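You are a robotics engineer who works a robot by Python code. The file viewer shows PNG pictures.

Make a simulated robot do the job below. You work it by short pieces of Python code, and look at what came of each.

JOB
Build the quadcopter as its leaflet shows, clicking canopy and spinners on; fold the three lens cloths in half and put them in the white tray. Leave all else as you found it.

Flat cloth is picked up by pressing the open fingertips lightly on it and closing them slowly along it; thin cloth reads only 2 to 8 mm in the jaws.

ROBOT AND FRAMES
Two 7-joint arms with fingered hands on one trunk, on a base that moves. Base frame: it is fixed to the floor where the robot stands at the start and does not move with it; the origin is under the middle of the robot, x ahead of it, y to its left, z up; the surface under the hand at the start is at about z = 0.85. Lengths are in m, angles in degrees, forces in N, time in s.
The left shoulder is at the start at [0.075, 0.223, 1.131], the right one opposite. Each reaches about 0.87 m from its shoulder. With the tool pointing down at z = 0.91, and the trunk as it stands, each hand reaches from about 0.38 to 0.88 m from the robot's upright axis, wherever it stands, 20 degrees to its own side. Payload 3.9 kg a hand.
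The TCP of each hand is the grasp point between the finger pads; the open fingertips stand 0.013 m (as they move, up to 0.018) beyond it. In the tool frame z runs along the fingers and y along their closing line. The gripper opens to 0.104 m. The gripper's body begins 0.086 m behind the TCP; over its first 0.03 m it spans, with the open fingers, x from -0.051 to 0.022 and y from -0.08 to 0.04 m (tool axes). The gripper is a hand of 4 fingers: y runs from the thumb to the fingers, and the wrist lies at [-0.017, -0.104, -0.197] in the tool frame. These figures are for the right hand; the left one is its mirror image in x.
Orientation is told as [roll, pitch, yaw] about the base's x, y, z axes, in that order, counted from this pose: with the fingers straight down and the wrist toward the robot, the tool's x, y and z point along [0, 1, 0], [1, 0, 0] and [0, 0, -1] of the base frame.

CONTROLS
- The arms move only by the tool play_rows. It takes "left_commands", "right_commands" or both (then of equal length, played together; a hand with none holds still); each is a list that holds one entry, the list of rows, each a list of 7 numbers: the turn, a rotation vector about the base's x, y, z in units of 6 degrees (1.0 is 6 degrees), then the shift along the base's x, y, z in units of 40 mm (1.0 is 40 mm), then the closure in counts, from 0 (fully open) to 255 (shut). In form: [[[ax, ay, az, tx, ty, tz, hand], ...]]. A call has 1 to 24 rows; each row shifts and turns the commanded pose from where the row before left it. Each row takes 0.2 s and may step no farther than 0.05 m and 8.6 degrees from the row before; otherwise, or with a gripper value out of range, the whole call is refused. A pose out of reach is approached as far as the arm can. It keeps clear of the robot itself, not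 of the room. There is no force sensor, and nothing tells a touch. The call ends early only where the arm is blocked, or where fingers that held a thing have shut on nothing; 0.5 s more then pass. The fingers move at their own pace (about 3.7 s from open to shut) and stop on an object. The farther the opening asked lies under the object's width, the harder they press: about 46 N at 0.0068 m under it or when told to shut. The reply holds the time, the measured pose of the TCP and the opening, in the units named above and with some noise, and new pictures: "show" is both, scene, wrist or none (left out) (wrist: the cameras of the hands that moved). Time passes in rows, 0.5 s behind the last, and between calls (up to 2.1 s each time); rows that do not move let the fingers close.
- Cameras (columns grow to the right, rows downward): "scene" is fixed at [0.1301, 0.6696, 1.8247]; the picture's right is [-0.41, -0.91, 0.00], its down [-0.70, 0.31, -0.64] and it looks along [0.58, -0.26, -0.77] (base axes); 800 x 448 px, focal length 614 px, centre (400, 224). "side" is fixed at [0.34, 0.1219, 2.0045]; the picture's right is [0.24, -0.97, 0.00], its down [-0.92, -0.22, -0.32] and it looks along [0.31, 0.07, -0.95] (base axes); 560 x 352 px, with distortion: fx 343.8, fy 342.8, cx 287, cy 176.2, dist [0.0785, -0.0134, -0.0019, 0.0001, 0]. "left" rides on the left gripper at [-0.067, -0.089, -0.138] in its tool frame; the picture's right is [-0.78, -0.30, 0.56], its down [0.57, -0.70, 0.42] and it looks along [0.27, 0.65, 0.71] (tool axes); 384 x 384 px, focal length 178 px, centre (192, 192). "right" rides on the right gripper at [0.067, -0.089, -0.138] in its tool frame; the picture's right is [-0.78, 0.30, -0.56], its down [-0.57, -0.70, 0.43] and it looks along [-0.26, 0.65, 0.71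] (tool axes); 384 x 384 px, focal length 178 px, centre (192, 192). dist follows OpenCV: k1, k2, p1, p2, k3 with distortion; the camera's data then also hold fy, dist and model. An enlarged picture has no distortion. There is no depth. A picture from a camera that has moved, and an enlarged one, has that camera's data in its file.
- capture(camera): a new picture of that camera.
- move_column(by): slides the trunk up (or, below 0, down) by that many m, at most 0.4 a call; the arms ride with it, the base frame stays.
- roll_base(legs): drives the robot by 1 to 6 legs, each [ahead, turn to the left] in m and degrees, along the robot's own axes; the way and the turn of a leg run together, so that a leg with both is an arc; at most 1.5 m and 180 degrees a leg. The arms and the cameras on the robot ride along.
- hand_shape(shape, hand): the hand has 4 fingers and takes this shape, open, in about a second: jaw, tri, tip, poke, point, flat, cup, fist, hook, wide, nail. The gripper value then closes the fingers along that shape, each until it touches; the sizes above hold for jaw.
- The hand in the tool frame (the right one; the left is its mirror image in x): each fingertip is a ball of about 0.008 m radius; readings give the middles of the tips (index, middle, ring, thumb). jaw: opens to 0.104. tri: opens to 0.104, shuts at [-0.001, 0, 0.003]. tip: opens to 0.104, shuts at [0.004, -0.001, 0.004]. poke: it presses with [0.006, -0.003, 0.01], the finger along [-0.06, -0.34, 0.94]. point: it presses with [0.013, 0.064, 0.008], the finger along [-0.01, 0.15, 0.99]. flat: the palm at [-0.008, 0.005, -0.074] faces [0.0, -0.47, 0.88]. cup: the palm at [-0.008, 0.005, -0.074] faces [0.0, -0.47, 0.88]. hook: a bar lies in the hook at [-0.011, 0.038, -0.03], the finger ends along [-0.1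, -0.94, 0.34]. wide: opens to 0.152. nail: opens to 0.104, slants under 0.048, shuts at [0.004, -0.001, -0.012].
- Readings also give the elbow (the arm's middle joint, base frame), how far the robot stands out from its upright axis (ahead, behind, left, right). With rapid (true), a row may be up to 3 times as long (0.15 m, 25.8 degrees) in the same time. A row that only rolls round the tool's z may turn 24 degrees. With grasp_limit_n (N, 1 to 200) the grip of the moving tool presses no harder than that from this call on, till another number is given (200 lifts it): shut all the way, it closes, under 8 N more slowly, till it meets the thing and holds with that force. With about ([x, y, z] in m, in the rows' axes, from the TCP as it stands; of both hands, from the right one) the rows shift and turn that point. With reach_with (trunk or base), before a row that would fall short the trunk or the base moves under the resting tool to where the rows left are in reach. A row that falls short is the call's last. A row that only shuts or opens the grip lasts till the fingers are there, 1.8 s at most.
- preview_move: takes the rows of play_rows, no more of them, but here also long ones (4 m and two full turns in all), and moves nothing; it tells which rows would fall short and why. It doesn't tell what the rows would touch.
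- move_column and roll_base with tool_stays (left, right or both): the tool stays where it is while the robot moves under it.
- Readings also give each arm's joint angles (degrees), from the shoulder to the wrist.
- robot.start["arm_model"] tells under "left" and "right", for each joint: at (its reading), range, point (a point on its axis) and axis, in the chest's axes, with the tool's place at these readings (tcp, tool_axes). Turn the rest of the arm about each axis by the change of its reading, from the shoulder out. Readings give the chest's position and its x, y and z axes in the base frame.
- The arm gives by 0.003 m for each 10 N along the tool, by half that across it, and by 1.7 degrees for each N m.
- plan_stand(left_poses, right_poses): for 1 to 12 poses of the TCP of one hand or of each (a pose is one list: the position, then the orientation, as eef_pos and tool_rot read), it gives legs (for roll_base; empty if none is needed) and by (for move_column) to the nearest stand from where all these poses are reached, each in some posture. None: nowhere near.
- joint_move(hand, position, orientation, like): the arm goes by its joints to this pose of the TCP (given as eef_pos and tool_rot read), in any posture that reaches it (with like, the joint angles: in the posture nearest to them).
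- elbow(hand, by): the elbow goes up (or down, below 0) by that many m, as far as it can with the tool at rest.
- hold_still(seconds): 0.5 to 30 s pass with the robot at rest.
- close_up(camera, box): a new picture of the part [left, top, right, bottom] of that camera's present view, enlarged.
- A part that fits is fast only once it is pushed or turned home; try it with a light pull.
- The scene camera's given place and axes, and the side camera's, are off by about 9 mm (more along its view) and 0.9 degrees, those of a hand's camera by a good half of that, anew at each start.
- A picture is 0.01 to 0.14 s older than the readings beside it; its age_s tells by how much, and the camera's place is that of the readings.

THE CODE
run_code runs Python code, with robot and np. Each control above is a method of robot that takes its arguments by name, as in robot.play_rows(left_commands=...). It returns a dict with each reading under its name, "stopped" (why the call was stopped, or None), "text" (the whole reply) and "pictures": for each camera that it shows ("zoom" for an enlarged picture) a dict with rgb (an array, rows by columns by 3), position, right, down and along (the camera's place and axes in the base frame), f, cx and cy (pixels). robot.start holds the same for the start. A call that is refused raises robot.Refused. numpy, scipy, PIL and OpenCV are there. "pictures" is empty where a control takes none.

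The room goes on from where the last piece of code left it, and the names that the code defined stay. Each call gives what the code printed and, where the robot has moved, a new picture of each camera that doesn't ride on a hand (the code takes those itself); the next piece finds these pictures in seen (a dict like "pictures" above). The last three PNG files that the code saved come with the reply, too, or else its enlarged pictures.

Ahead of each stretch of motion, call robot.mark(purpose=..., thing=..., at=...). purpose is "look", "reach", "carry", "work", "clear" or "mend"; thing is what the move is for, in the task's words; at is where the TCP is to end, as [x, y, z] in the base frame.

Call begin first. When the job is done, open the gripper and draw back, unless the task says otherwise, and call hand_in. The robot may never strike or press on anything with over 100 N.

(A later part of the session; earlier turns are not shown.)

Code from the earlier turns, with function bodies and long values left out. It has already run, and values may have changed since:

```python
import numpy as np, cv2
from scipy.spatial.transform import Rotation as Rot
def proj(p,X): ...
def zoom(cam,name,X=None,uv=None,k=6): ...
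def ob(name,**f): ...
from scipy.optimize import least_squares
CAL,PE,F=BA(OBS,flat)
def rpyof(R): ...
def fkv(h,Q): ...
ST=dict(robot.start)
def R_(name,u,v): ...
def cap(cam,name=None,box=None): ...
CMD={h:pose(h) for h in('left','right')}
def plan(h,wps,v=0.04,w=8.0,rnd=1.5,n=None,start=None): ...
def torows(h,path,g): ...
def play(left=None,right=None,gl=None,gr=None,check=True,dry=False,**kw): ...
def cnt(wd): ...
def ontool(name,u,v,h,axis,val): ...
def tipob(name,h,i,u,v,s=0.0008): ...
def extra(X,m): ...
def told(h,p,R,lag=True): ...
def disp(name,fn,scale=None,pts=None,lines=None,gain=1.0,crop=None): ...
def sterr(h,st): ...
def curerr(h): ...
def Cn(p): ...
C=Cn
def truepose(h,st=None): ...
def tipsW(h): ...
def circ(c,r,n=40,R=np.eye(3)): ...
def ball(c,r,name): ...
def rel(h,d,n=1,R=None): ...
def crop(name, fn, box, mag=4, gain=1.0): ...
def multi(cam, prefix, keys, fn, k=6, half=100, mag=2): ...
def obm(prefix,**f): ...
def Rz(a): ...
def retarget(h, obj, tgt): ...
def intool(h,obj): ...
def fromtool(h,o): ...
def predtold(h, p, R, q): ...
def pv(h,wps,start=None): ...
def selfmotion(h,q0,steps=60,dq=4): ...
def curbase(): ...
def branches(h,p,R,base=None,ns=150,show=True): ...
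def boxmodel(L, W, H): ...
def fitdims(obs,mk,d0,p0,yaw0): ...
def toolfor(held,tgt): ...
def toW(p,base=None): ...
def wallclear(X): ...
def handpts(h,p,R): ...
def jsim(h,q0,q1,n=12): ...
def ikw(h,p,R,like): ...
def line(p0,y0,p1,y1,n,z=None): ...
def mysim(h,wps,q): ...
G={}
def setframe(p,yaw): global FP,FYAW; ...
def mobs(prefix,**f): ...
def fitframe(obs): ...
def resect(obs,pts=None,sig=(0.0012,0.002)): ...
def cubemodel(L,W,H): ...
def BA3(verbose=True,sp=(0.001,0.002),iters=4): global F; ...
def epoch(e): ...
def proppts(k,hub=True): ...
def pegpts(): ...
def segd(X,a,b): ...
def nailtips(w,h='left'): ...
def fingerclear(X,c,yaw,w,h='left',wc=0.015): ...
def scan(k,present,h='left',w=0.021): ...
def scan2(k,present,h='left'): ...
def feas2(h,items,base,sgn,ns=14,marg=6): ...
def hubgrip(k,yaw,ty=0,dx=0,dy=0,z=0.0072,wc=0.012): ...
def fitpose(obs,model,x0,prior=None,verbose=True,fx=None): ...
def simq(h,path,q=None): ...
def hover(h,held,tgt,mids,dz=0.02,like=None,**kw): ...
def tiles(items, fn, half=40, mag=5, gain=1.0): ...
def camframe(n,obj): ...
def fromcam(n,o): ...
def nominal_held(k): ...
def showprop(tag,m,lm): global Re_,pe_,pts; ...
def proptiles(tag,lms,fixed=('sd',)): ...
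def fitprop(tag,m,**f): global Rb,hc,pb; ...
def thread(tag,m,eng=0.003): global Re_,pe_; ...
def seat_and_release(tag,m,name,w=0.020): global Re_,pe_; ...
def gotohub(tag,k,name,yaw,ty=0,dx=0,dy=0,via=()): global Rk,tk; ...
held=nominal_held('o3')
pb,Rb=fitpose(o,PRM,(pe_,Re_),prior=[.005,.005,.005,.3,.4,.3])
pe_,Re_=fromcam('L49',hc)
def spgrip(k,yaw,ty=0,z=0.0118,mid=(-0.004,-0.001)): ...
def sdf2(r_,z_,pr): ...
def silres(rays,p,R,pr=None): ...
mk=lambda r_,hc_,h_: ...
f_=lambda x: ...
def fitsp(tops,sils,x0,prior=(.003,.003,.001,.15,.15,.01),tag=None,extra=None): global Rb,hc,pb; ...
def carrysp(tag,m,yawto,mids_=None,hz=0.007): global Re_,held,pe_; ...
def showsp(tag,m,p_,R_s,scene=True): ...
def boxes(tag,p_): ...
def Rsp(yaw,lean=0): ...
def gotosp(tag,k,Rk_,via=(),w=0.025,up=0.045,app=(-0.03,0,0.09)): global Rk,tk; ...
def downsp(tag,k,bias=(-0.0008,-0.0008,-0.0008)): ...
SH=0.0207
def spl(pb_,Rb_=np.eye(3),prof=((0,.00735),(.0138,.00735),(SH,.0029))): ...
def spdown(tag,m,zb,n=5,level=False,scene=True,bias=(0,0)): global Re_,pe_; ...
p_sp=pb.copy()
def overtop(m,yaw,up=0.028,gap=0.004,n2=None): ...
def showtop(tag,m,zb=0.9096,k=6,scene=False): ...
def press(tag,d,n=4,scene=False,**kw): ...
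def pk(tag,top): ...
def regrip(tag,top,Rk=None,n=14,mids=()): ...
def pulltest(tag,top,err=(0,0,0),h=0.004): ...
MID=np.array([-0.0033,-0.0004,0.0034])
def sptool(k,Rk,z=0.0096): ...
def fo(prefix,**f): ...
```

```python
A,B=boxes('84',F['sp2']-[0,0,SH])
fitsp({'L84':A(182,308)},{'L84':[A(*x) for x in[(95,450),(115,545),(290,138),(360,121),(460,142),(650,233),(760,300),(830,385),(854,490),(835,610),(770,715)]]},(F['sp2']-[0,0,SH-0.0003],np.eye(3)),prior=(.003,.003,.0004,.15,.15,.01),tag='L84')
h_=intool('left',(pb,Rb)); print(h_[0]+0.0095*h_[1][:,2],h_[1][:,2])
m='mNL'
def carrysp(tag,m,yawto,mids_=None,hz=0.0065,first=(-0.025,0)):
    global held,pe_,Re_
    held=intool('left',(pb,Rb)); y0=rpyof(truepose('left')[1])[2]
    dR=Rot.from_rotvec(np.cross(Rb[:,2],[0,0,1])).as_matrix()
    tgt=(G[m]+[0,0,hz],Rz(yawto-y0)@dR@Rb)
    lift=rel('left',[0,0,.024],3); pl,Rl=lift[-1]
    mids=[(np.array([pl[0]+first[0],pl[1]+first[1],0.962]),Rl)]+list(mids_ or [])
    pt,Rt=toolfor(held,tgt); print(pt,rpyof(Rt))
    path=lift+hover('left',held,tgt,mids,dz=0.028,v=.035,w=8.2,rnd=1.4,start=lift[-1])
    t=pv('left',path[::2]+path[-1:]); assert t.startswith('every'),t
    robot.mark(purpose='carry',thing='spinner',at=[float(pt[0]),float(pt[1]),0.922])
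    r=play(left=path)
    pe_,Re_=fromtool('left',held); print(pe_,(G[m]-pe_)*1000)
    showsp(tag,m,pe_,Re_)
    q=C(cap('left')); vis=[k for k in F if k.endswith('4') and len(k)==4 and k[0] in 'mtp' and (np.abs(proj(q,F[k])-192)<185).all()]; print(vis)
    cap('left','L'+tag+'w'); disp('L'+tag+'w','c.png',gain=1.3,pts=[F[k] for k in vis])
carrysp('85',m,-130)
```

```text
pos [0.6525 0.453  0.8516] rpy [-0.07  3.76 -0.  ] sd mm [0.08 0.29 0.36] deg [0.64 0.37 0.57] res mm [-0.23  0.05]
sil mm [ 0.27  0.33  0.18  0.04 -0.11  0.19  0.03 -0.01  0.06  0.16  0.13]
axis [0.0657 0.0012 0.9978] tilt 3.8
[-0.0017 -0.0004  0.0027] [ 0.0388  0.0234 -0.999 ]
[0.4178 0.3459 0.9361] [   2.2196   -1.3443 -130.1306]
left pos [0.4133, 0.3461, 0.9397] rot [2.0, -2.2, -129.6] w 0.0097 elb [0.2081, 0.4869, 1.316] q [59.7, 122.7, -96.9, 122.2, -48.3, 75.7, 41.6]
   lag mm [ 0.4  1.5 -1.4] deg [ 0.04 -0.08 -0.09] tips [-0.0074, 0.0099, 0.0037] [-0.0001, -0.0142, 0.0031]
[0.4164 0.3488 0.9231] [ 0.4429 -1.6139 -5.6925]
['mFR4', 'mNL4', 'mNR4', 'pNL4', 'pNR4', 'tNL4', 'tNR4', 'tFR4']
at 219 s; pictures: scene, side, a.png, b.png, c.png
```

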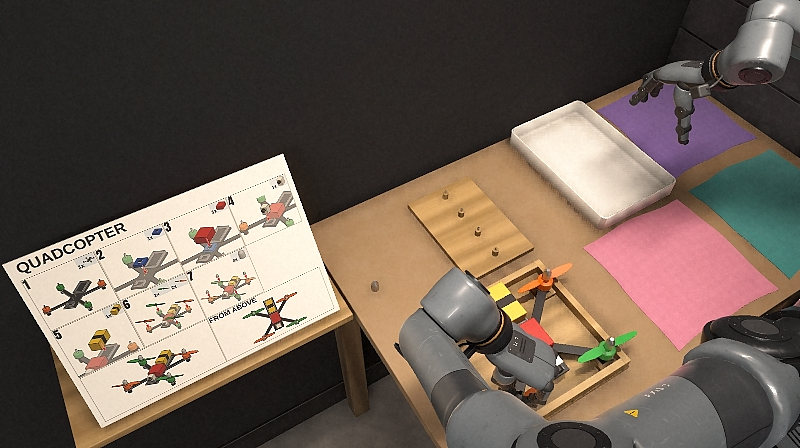

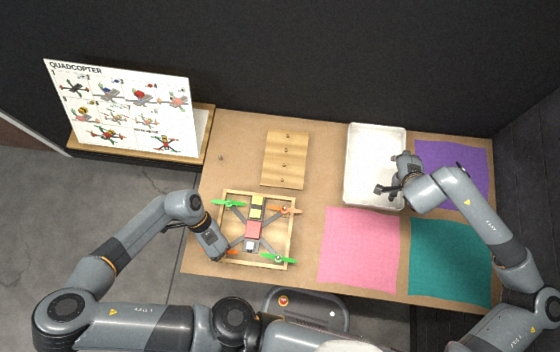

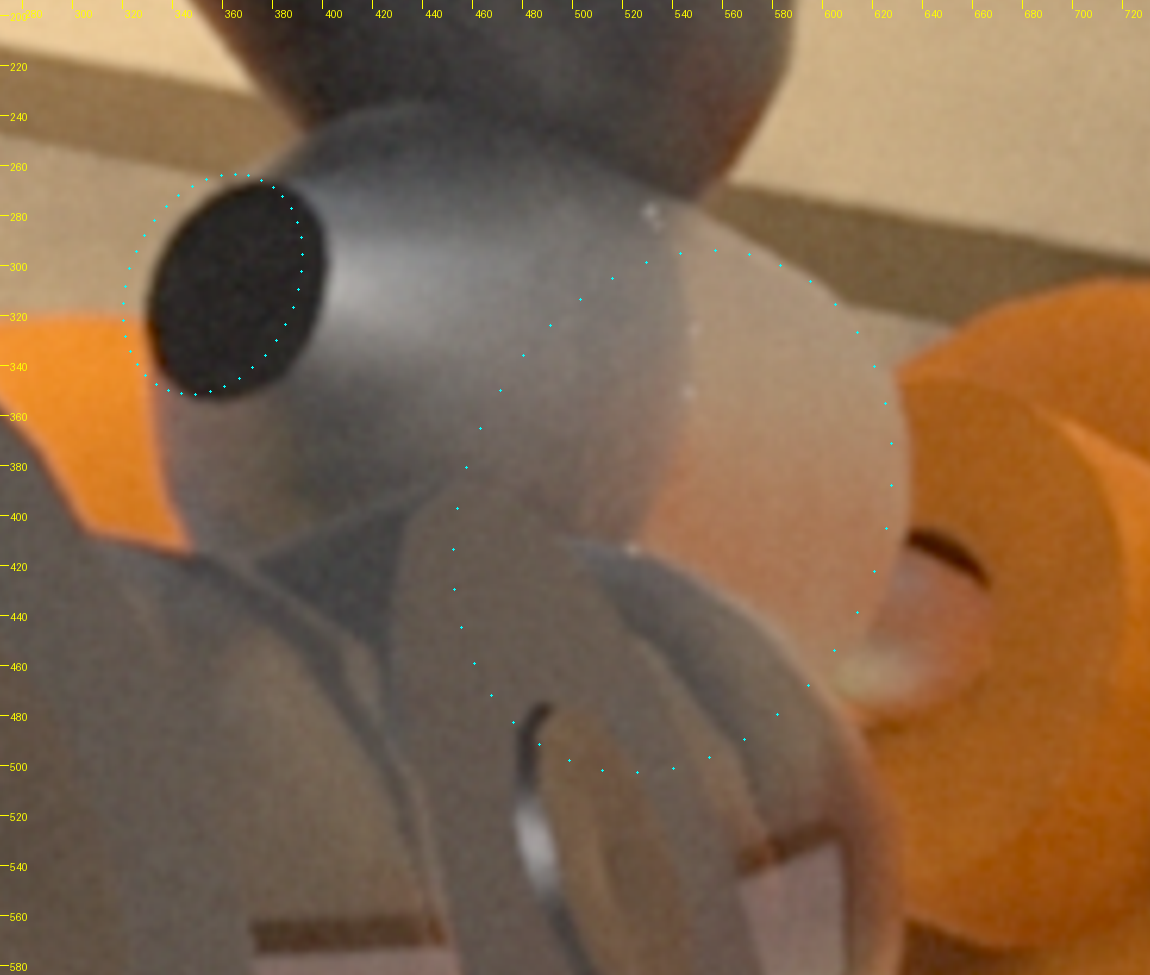

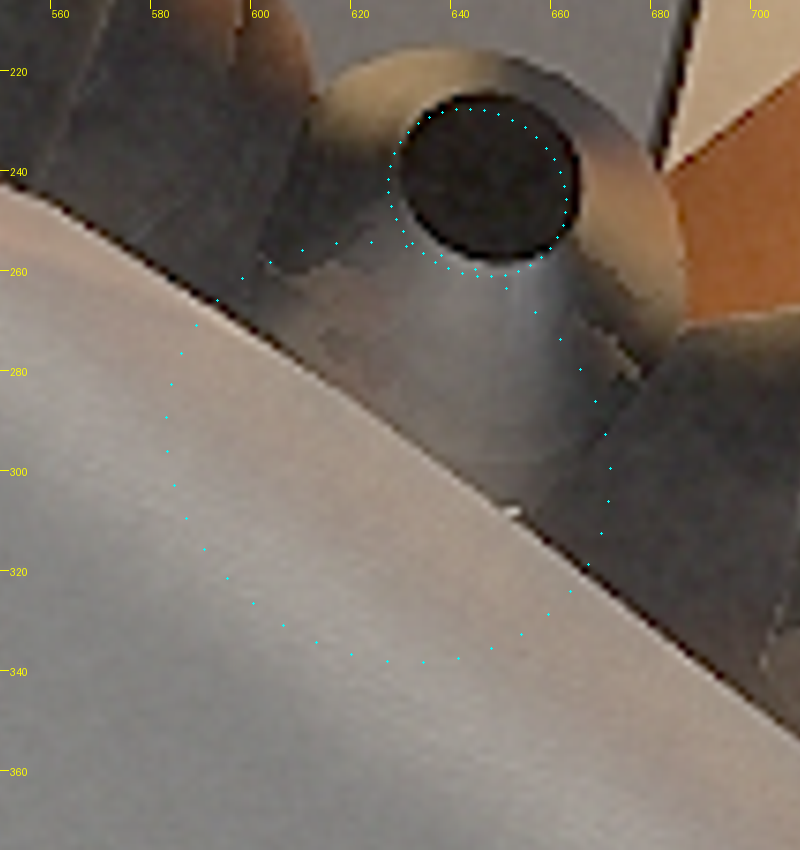

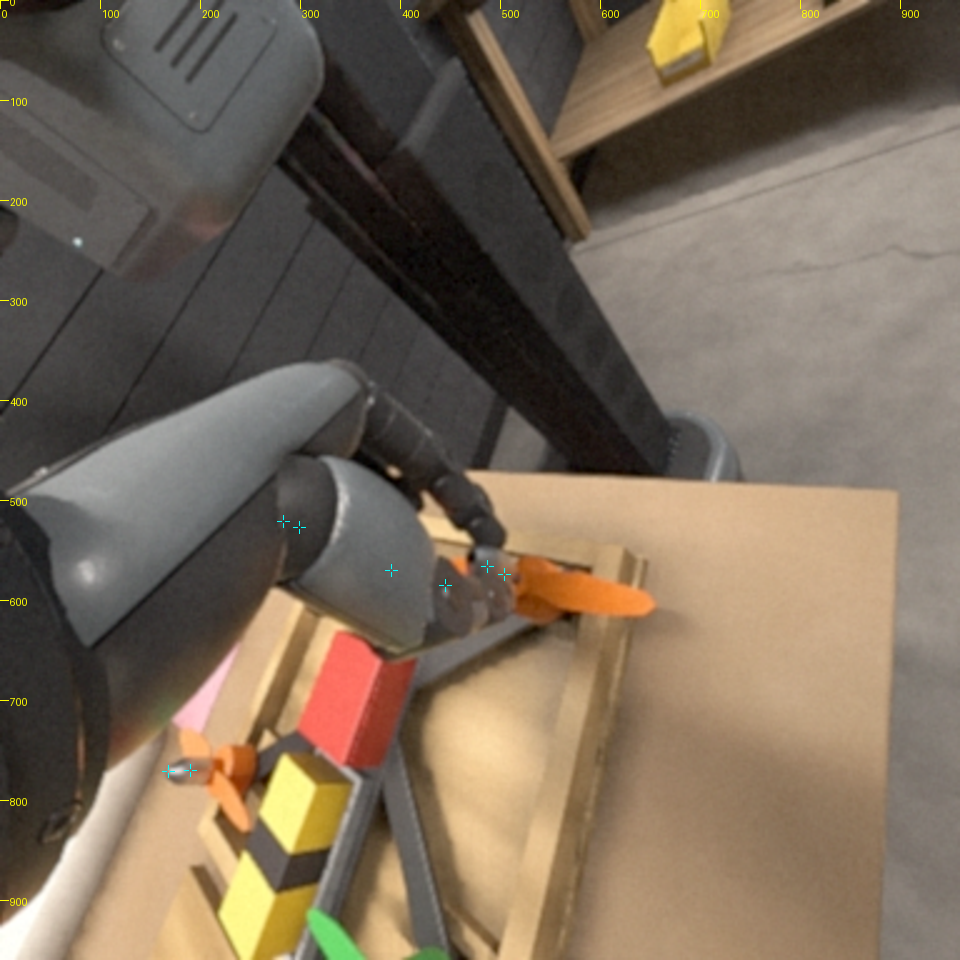

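```python
A,B=boxes('85',pe_)
fitsp({'L85':A(238,293),'sc85':B(489,178)},{'L85':[A(*x) for x in[(158,450),(185,540),(330,122),(410,102),(520,125),(700,207),(780,255),(850,308),(897,380),(911,480),(888,590)]],'sc85':[B(*x) for x in[(330,85),(440,47),(560,72),(650,155),(684,260)]]},(pe_,Re_),prior=(.003,.003,.003,.15,.15,.01),tag='L85')
print('to shaft',(G[m]-pb)*1000); h_=intool('left',(pb,Rb)); print(h_[0]+0.0095*h_[1][:,2],h_[1][:,2])
disp('L85','a.png',gain=1.5,lines=[circ(G[m]-[0,0,0.0088],.0075),circ(G[m]-[0,0,0.0088],.0025),circ(G[m]-[0,0,0.002],.0025)]+spl(pb,Rb)[::2])
```

```text
pos [0.4161 0.348  0.9219] rpy [ 0.22  1.89 -8.15] sd mm [0.08 0.16 0.16] deg [0.56 0.36 0.57] res mm [-0.75  0.23  0.08  0.3 ]
sil mm [-0.16 -0.14  0.13  0.04  0.17  0.28  0.05  0.09  0.36  0.45  0.48  0.42  0.83  0.97  0.63  0.04]
axis [ 0.032  -0.0085  0.9995] tilt 1.9
to shaft [ 0.7412 -0.8023 -4.4887]
[-0.0011  0.0002  0.0039] [ 0.0685  0.0075 -0.9976]
at 219 s; pictures: a.png
```

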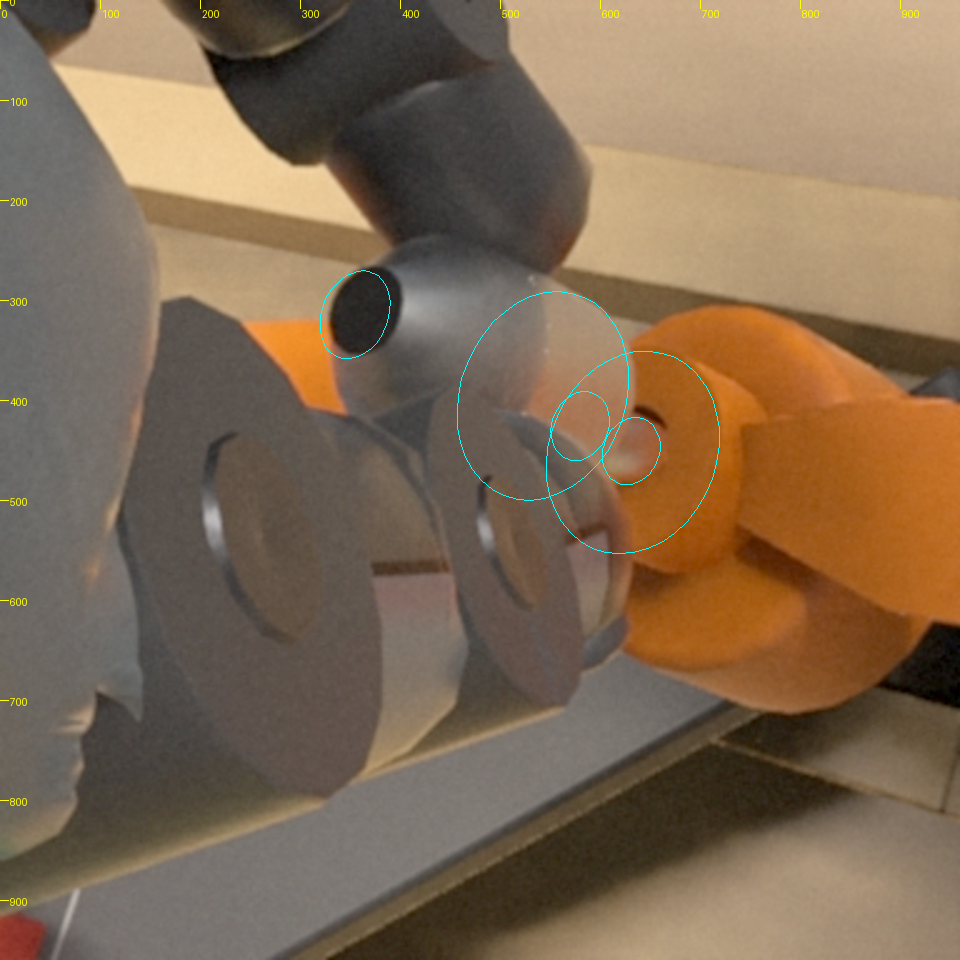

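```python
A9,B9=boxes('69',np.array([0.4386-0.001,0.1644-0.0015,0.910]))
ry9=[R_('L69',*A9(*x)) for x in[(200,140),(350,98),(430,78),(580,122),(750,205),(890,272),(958,400),(920,600),(830,725),(700,778),(560,733),(440,680),(185,520)]]+[R_('sc69',*B9(*x)) for x in[(300,140),(225,245),(152,420),(200,570),(400,662),(530,620),(610,500),(668,330)]]
ry85=[R_('L85',*A(*x)) for x in[(158,450),(185,540),(330,122),(410,102),(520,125),(700,207),(780,255),(850,308),(897,380),(911,480),(888,590)]]+[R_('sc85',*B(*x)) for x in[(330,85),(440,47),(560,72),(650,155),(684,260)]]
def f_(x):
    pr=[x[0],x[1],x[2],x[3],0.0029,x[4]]; R1=Rot.from_rotvec([x[8],x[9],0]).as_matrix(); R2=Rot.from_rotvec([x[13],x[14],0]).as_matrix()
    t=x[10:13]+R2@[0,0,x[4]]; e=[]
    for n,uv in(('L85',A(238,293)),('sc85',B(489,178))):
        o,d=R_(n,*uv); d=d/np.linalg.norm(d); e+=list(np.cross(t-o,d))
    return np.r_[silres(ry9,x[5:8],R1,pr)/1e-4,silres(ry85,x[10:13],R2,pr)/1e-4,np.array(e)/1e-4,(x[1]-0.01)/1e-3,(x[4]-0.0207)/5e-4]
s=least_squares(f_,np.r_[0.0075,0.010,0.0072,0.0145,0.0207,p_sp,0,0,pb,0,0],x_scale=1e-3); x=s.x; print(x[:5],x[5:10],x[10:13],np.degrees(x[13:15])); print((s.fun/10).round(2))
```

```text
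[0.0075 0.0101 0.0076 0.0144 0.0209] [ 0.4372  0.1635  0.9093 -0.0425 -0.0194] [0.4162 0.3478 0.9212] [-0.043   1.7891]
[ 0.16 -0.08 -0.24 -0.14  0.01  0.16  0.1   0.08  0.07 -0.08  0.   -0.1   0.09 -0.06  0.04 -0.16 -0.18 -0.26  0.    0.12 -0.23 -0.32 -0.46 -0.07 -0.12  0.03
  0.21  0.    0.    0.08  0.09  0.07  0.12  0.51  0.63  0.3  -0.24  0.32  0.41 -0.39 -0.21 -0.33  0.05  0.01  0.05]
at 219 s; pictures: none, as the robot has not moved
```

```python
PROF=[0.0075,0.010,0.0075,0.0144,0.0029,0.0207]
pb=np.array([0.4162,0.3478,0.9215]); Rb=Rot.from_rotvec([0,np.radians(1.5),0]).as_matrix(); hc=camframe('L85',(pb,Rb))
spdown('86',m,0.9108,level=True,bias=(-0.0003,0.0003))
```

```text
left pos [0.4138, 0.3455, 0.9291] rot [3.3, -1.3, -129.6] w 0.0097 elb [0.2089, 0.487, 1.3159] q [58.9, 122.5, -97.8, 122.4, -48.6, 72.9, 39.9]
   lag mm [ 0.9  1.1 -1.4] deg [-0.1  -0.16 -0.05] tips [-0.0074, 0.0099, 0.0037] [-0.0001, -0.0142, 0.0031]
[0.417  0.3469 0.9114] [-0.1055  0.3449  6.0314]
at 220 s; pictures: scene, side, a.png, b.png
```

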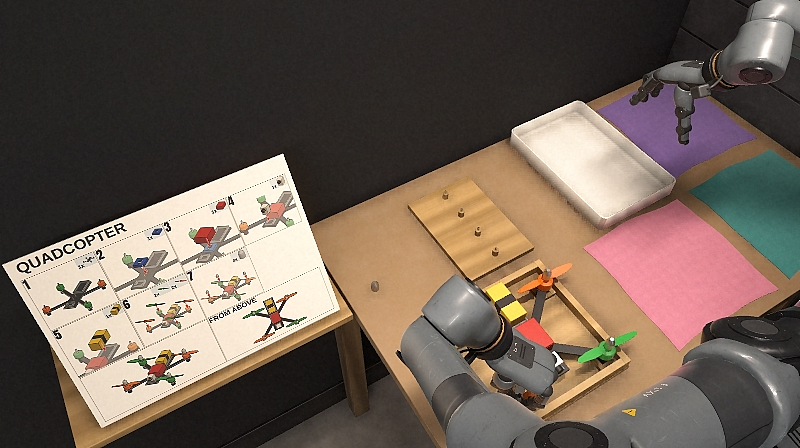

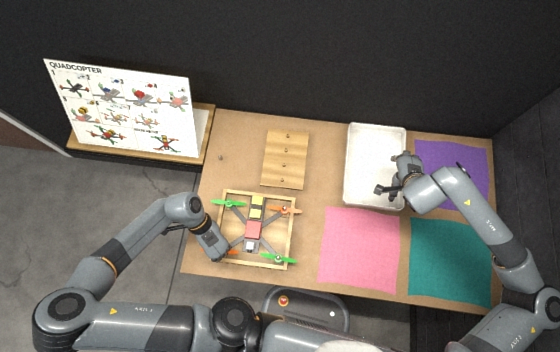

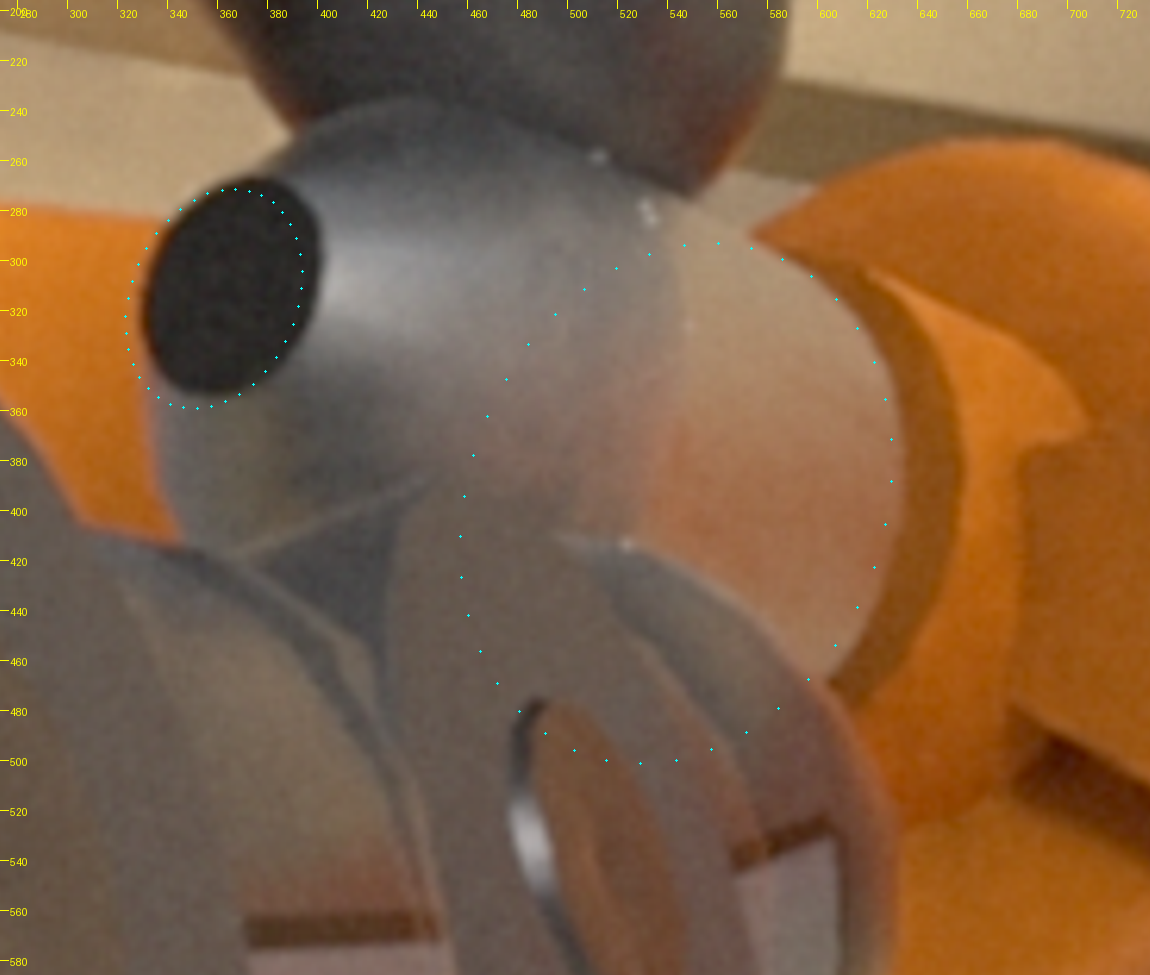

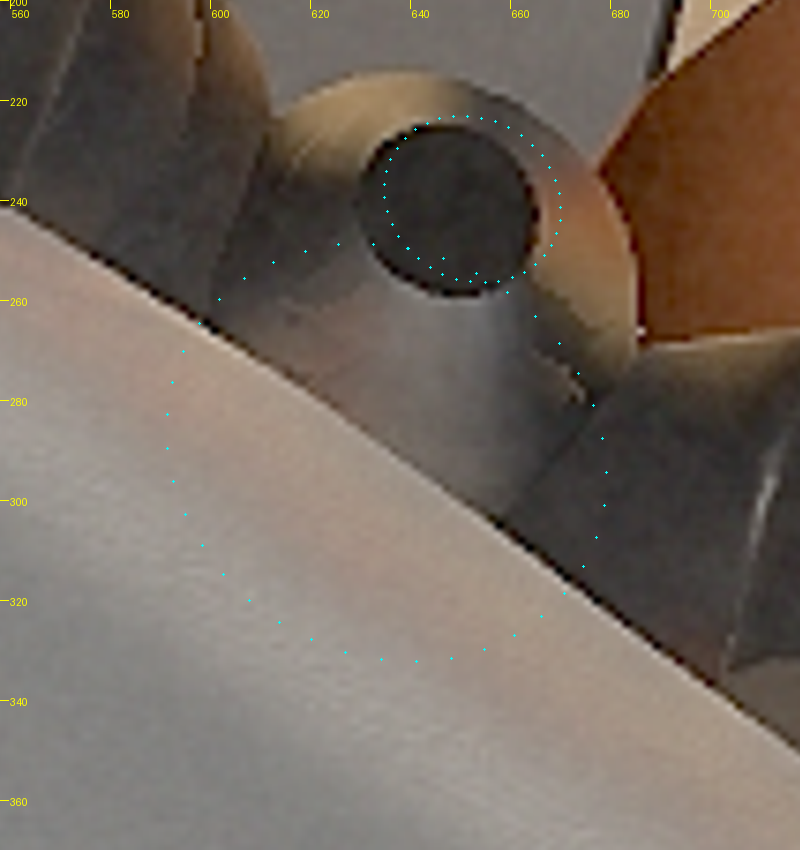

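```python
def segd(a,b,c,d):
    t=np.linspace(0,1,60)[:,None]; X=a+t*(b-a); Y=c+t*(d-c); return np.linalg.norm(X[:,None]-Y[None],axis=-1).min()
def armpts(h,q):
    base=curbase(); p_,R_a,J,pts_=fkv(h,np.array([q],float)); return np.array([Rz(base[2])@x+[base[0],base[1],base[3]] for x in pts_[0]])
print(armpts('left',ST['left_joint angles']).round(3),ST['left_elbow'] if 'left_elbow' in ST else None)
r=play(left=rel('left',[0,0,-0.0014],1))
robot.mark(purpose='clear',thing='spinner',at=[0.417,0.347,0.97])
r=play(left=rel('left',[0,0,0],1),gl=cnt(0.024))
zoom('left','L87',X=G[m]+[0,0,0.002],k=6); disp('L87','b.png',gain=1.5,lines=spl(np.array([G[m][0],G[m][1],0.9096]))[::2])
Rk=Rsp(-62,0); tk=sptool('sp1',Rk); p_,Rr=CMD['left']; w0=[(p_+[0,0,.05],Rr),(tk+[-0.04,-0.02,.10],Rk),(tk,Rk)]
q1=simq('left',plan('left',w0)); print(q1.round(0),armpts('left',q1)[3:].round(3))
cam=C('sc86')['position']
for yaw in range(-170,-20,20):
    R2=Rsp(yaw,0); t2=G['mFL']+[0,0,0.02]; q2=simq('left',plan('left',w0+[(tk+[0,0,.1],Rk),(t2,R2)])); a=armpts('left',q2)
    print(yaw,q2.round(0),[round(segd(cam,t2,a[i],a[j]),3) for i,j in((1,3),(3,5))],round(segd(cam,t2,a[5],t2+R2@[0,-0.02,-0.08]),3))
```

```text
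[[0.234 0.153 1.201]
 [0.251 0.22  1.211]
 [0.232 0.296 1.247]
 [0.209 0.488 1.316]
 [0.297 0.505 1.248]
 [0.487 0.426 1.124]
 [0.467 0.398 1.081]] [0.2089, 0.487, 1.3159]
left pos [0.4137, 0.3453, 0.928] rot [3.3, -1.3, -129.5] w 0.0097 elb [0.209, 0.4881, 1.316] q [58.8, 122.3, -97.9, 122.4, -48.6, 72.7, 39.9]
   lag mm [ 0.8  0.9 -1.1] deg [-0.1  -0.16  0.05] tips [-0.0074, 0.0099, 0.0037] [-0.0001, -0.0142, 0.0031]
left pos [0.4138, 0.3454, 0.9281] rot [3.3, -1.3, -129.6] w 0.0235 elb [0.209, 0.4881, 1.316] q [58.8, 122.3, -97.8, 122.4, -48.6, 72.7, 39.9]
   lag mm [ 0.9  1.  -1. ] deg [-0.1  -0.16 -0.05] tips [-0.0084, 0.019, 0.0037] [0.0016, -0.0209, 0.0021]
[ 57.  77. -96.  54. -14.  61.  73.] [[0.393 0.473 1.189]
 [0.477 0.531 1.141]
 [0.698 0.566 1.053]
 [0.714 0.534 1.011]]
-170 [ 76.  84. -98.  86. -62. 102.  22.] [np.float64(0.021), np.float64(0.007)] 0.059
-150 [ 72.  87. -96.  85. -52.  97.  35.] [np.float64(0.038), np.float64(0.004)] 0.056
-130 [ 69.  92. -95.  87. -44.  89.  46.] [np.float64(0.059), np.float64(0.016)] 0.051
-110 [ 65.  99. -95.  92. -36.  78.  57.] [np.float64(0.083), np.float64(0.027)] 0.044
-90 [ 62. 106. -96.  99. -30.  65.  67.] [np.float64(0.107), np.float64(0.034)] 0.037
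-70 [ 60. 113. -97. 108. -25.  50.  77.] [np.float64(0.13), np.float64(0.036)] 0.03
-50 [ 59. 120. -99. 117. -22.  33.  87.] [np.float64(0.151), np.float64(0.03)] 0.022
-30 [  58.  125. -101.  125.  -25.   17.  104.] [np.float64(0.167), np.float64(0.012)] 0.009
at 222 s; pictures: scene, side, b.png
```

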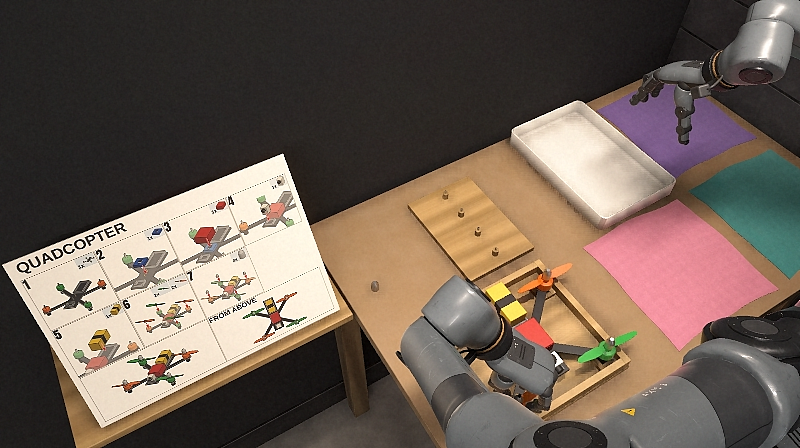

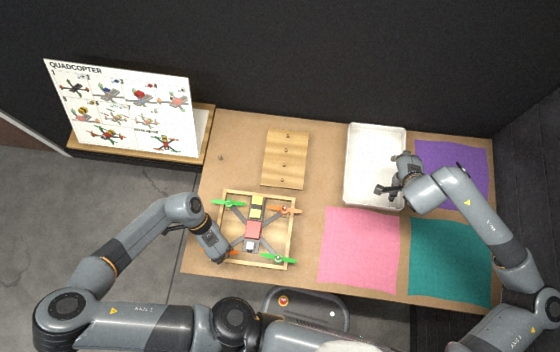

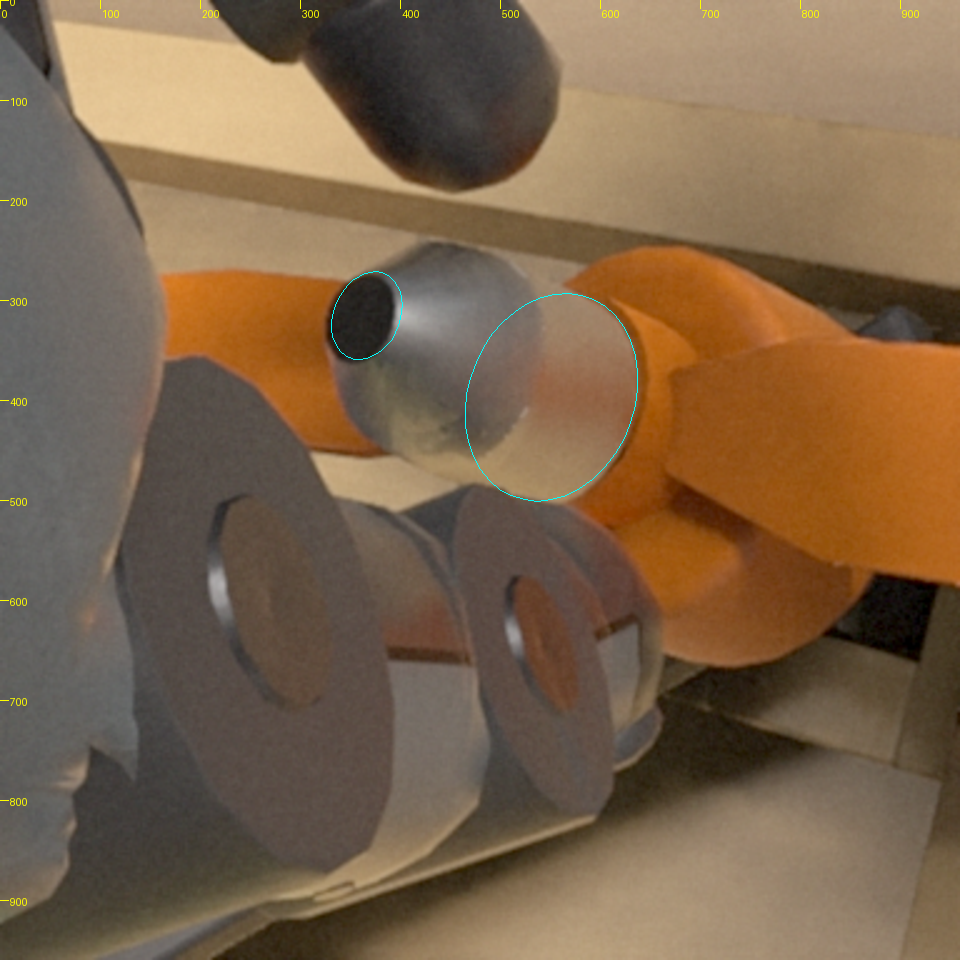

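```python
gotosp('88','sp1',Rsp(-55,0),up=0.05,app=(-0.045,-0.025,0.10))
print(armpts('left',ST['left_joint angles'])[4:].round(3))
multi('side','sd88',['mFL4','tNL4','tFR4','tNR4'],'c.png',half=60,mag=3)
```

```text
15 every row is in reach
left pos [0.7304, 0.4567, 0.9002] rot [-1.9, -4.5, -54.4] w 0.0235 elb [0.3692, 0.4849, 1.2181] q [60.0, 84.8, -96.3, 63.0, -14.1, 56.2, 80.8]
   lag mm [ 0.9  0.9 -1.6] deg [-0.04 -0.07 -0.06] tips [-0.0084, 0.019, 0.0037] [0.0016, -0.0209, 0.0021]
[[0.456 0.541 1.171]
 [0.68  0.568 1.088]
 [0.7   0.537 1.047]]
at 226 s; pictures: scene, side, a.png, c.png
```

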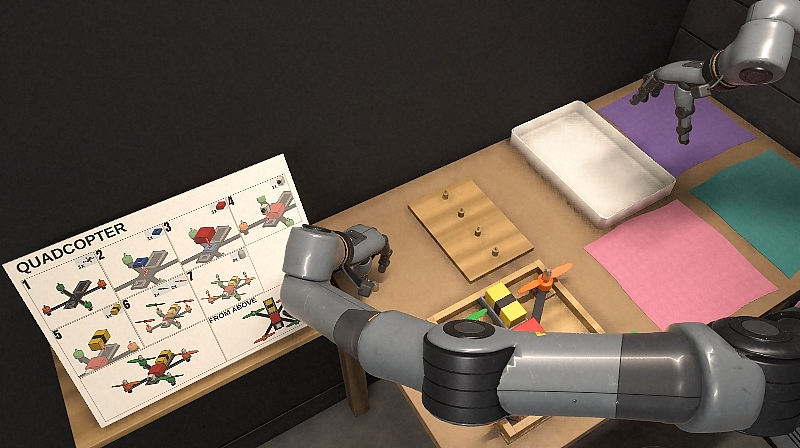

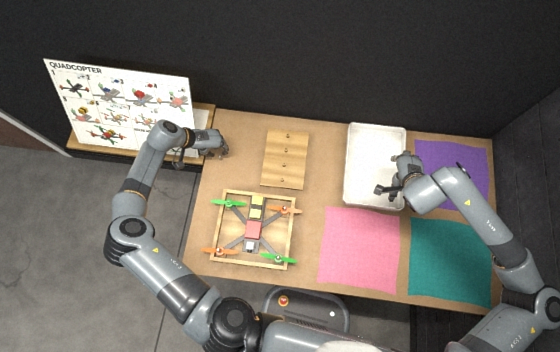

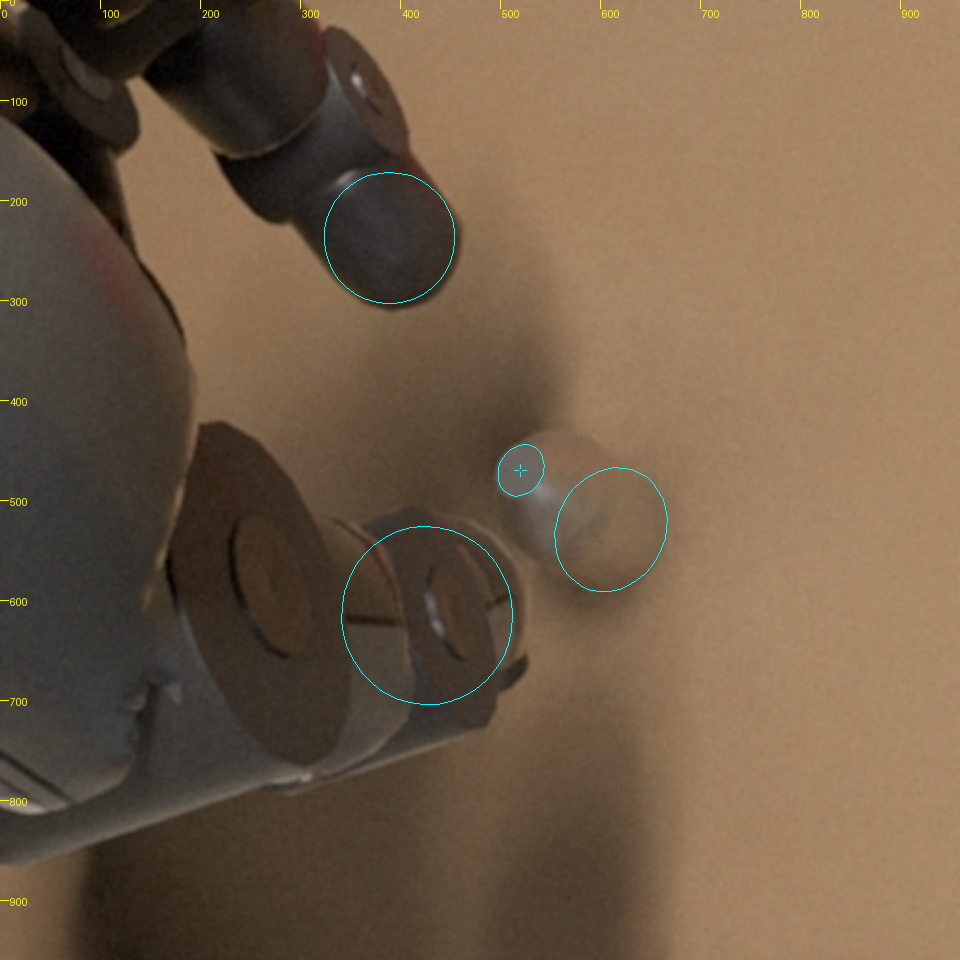

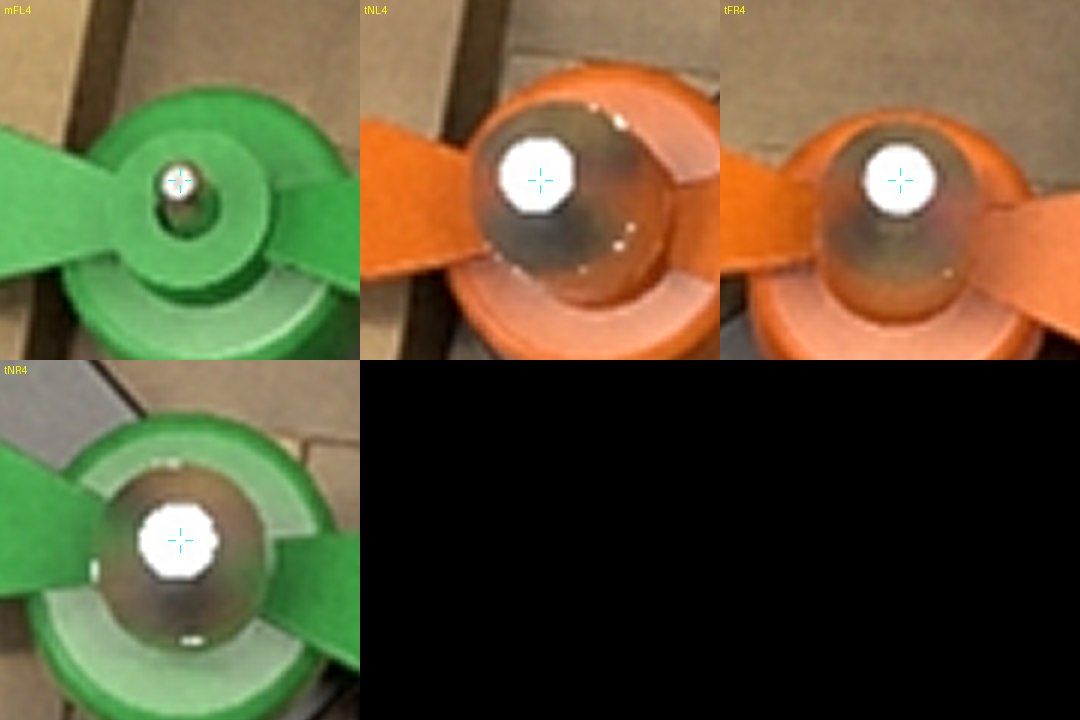

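```python
ob('L88',sp1=(520,470)); BA3(verbose=False)
err=downsp('89','sp1',bias=(-0.0004,-0.0001,-0.0003))
assert np.abs(err).max()<0.0018
r=play(left=rel('left',err*[0.7,0.5,0.5],1)*2,gl=[255,255],grasp_limit_n=9)
m='mFL'; showsp('90',m,F['sp1']-[0,0,SH],np.eye(3),scene=False)
```

```text
left pos [0.7301, 0.4557, 0.8681] rot [-1.8, -4.5, -54.3] w 0.0238 elb [0.3759, 0.4821, 1.201] q [56.5, 81.7, -95.8, 60.8, -12.0, 54.6, 77.7]
   lag mm [ 1.3  1.3 -1.2] deg [ 0.03 -0.15  0.11] tips [-0.0084, 0.019, 0.0037] [0.0016, -0.0209, 0.0021]
err mm [ 0.23  0.05 -0.07] [0.0107 0.0096]
left pos [0.7302, 0.4557, 0.8678] rot [-1.8, -4.4, -54.3] w 0.0092 elb [0.3759, 0.4821, 1.201] q [56.5, 81.7, -95.8, 60.8, -12.0, 54.6, 77.7]
   lag mm [ 1.2  1.2 -1.5] deg [ 0.11 -0.09  0.11] tips [-0.0087, 0.0099, 0.0034] [0.0003, -0.0138, 0.002]
at 229 s; pictures: scene, side, a.png
```

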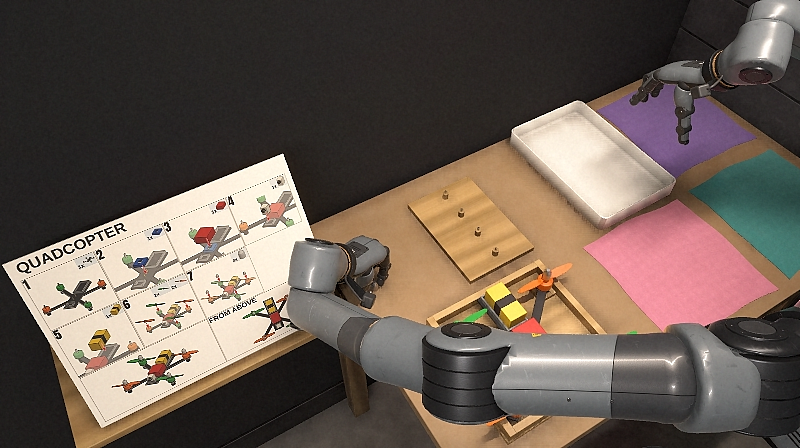

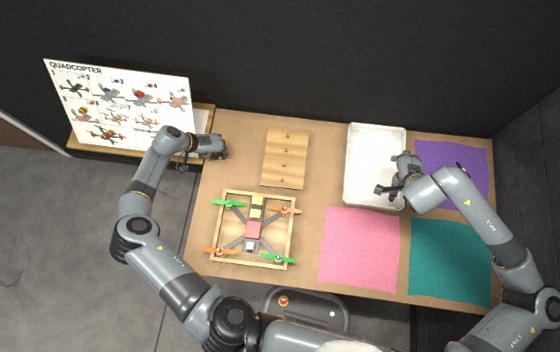

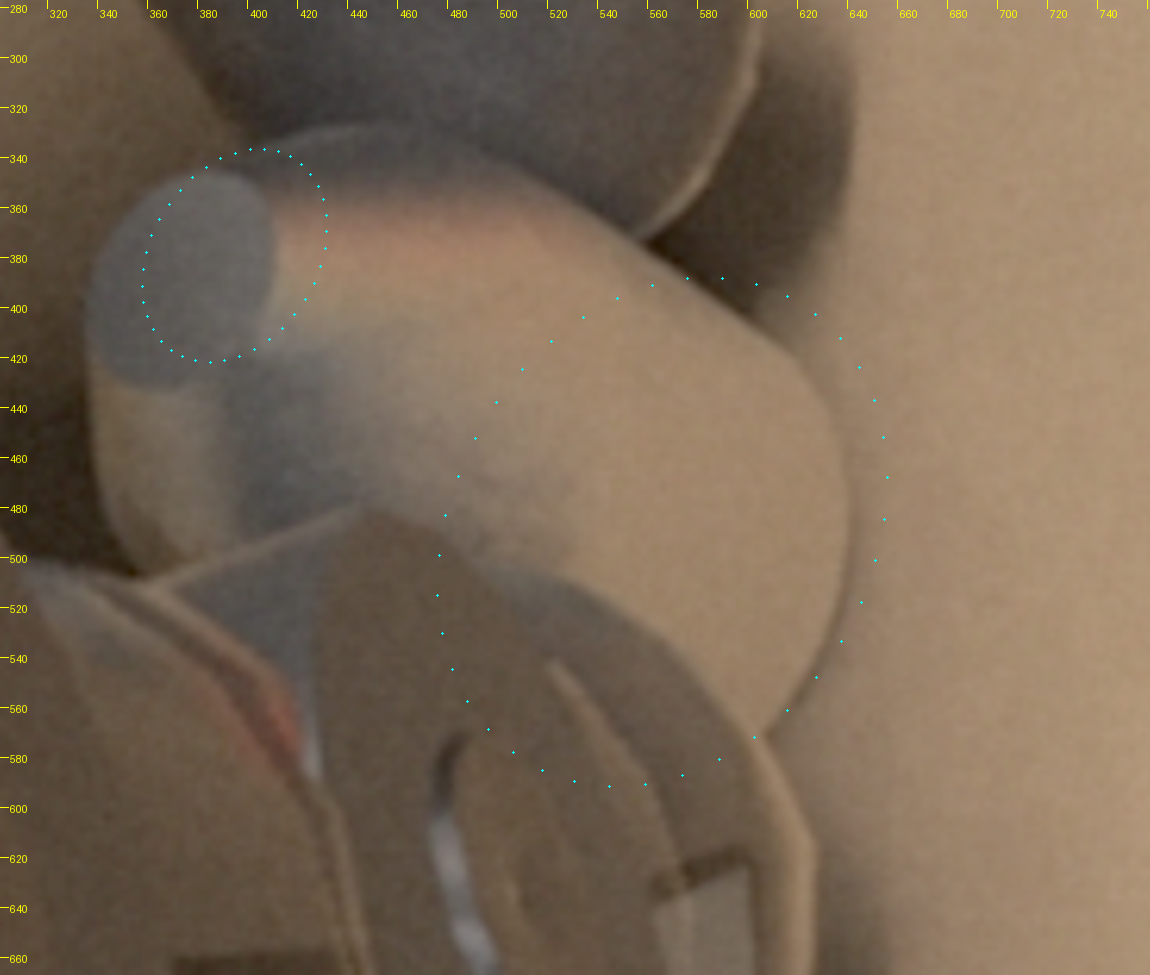

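```python
A,B=boxes('90',F['sp1']-[0,0,SH])
fitsp({'L90':A(180,282)},{'L90':[A(*x) for x in[(90,440),(110,535),(290,137),(380,123),(480,142),(645,245),(720,294),(790,350),(835,420),(851,510),(830,635),(770,732)]]},(F['sp1']-[0,0,SH-0.0003+0.0011],np.eye(3)),prior=(.003,.003,.0002,.15,.15,.01),tag='L90')
h_=intool('left',(pb,Rb)); print(h_[0]+0.0095*h_[1][:,2],h_[1][:,2])
carrysp('91',m,-112,first=(-0.03,-0.015))
```

```text
pos [0.7324 0.4529 0.8498] rpy [0.53 2.59 0.01] sd mm [0.16 0.11 0.19] deg [0.44 0.49 0.57] res mm [-0.07  0.15]
sil mm [ 0.19  0.03  0.04 -0.25 -0.03  0.13  0.15 -0.02 -0.06 -0.04  0.08  0.09]
axis [ 0.0452 -0.0092  0.9989] tilt 2.6
[-0.0013 -0.0001  0.0045] [ 0.0144  0.0961 -0.9953]
[0.5732 0.3655 0.9378] [   0.8267   -5.5156 -112.1449]
left pos [0.5691, 0.3668, 0.941] rot [0.7, -6.5, -111.8] w 0.01 elb [0.3141, 0.499, 1.265] q [63.8, 99.1, -94.5, 91.2, -33.8, 79.7, 52.8]
   lag mm [ 0.9  1.1 -1.9] deg [ 0.01 -0.14 -0.19] tips [-0.0087, 0.0099, 0.0034] [-0.0003, -0.0136, 0.0031]
[0.572  0.3667 0.9227] [-0.115  -1.0243 -5.4223]
['mFL4', 'mFR4', 'mNL4', 'mNR4', 'pNL4', 'pNR4', 'tNL4', 'tNR4', 'tFL4', 'tFR4']
at 232 s; pictures: scene, side, a.png, b.png, c.png
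```

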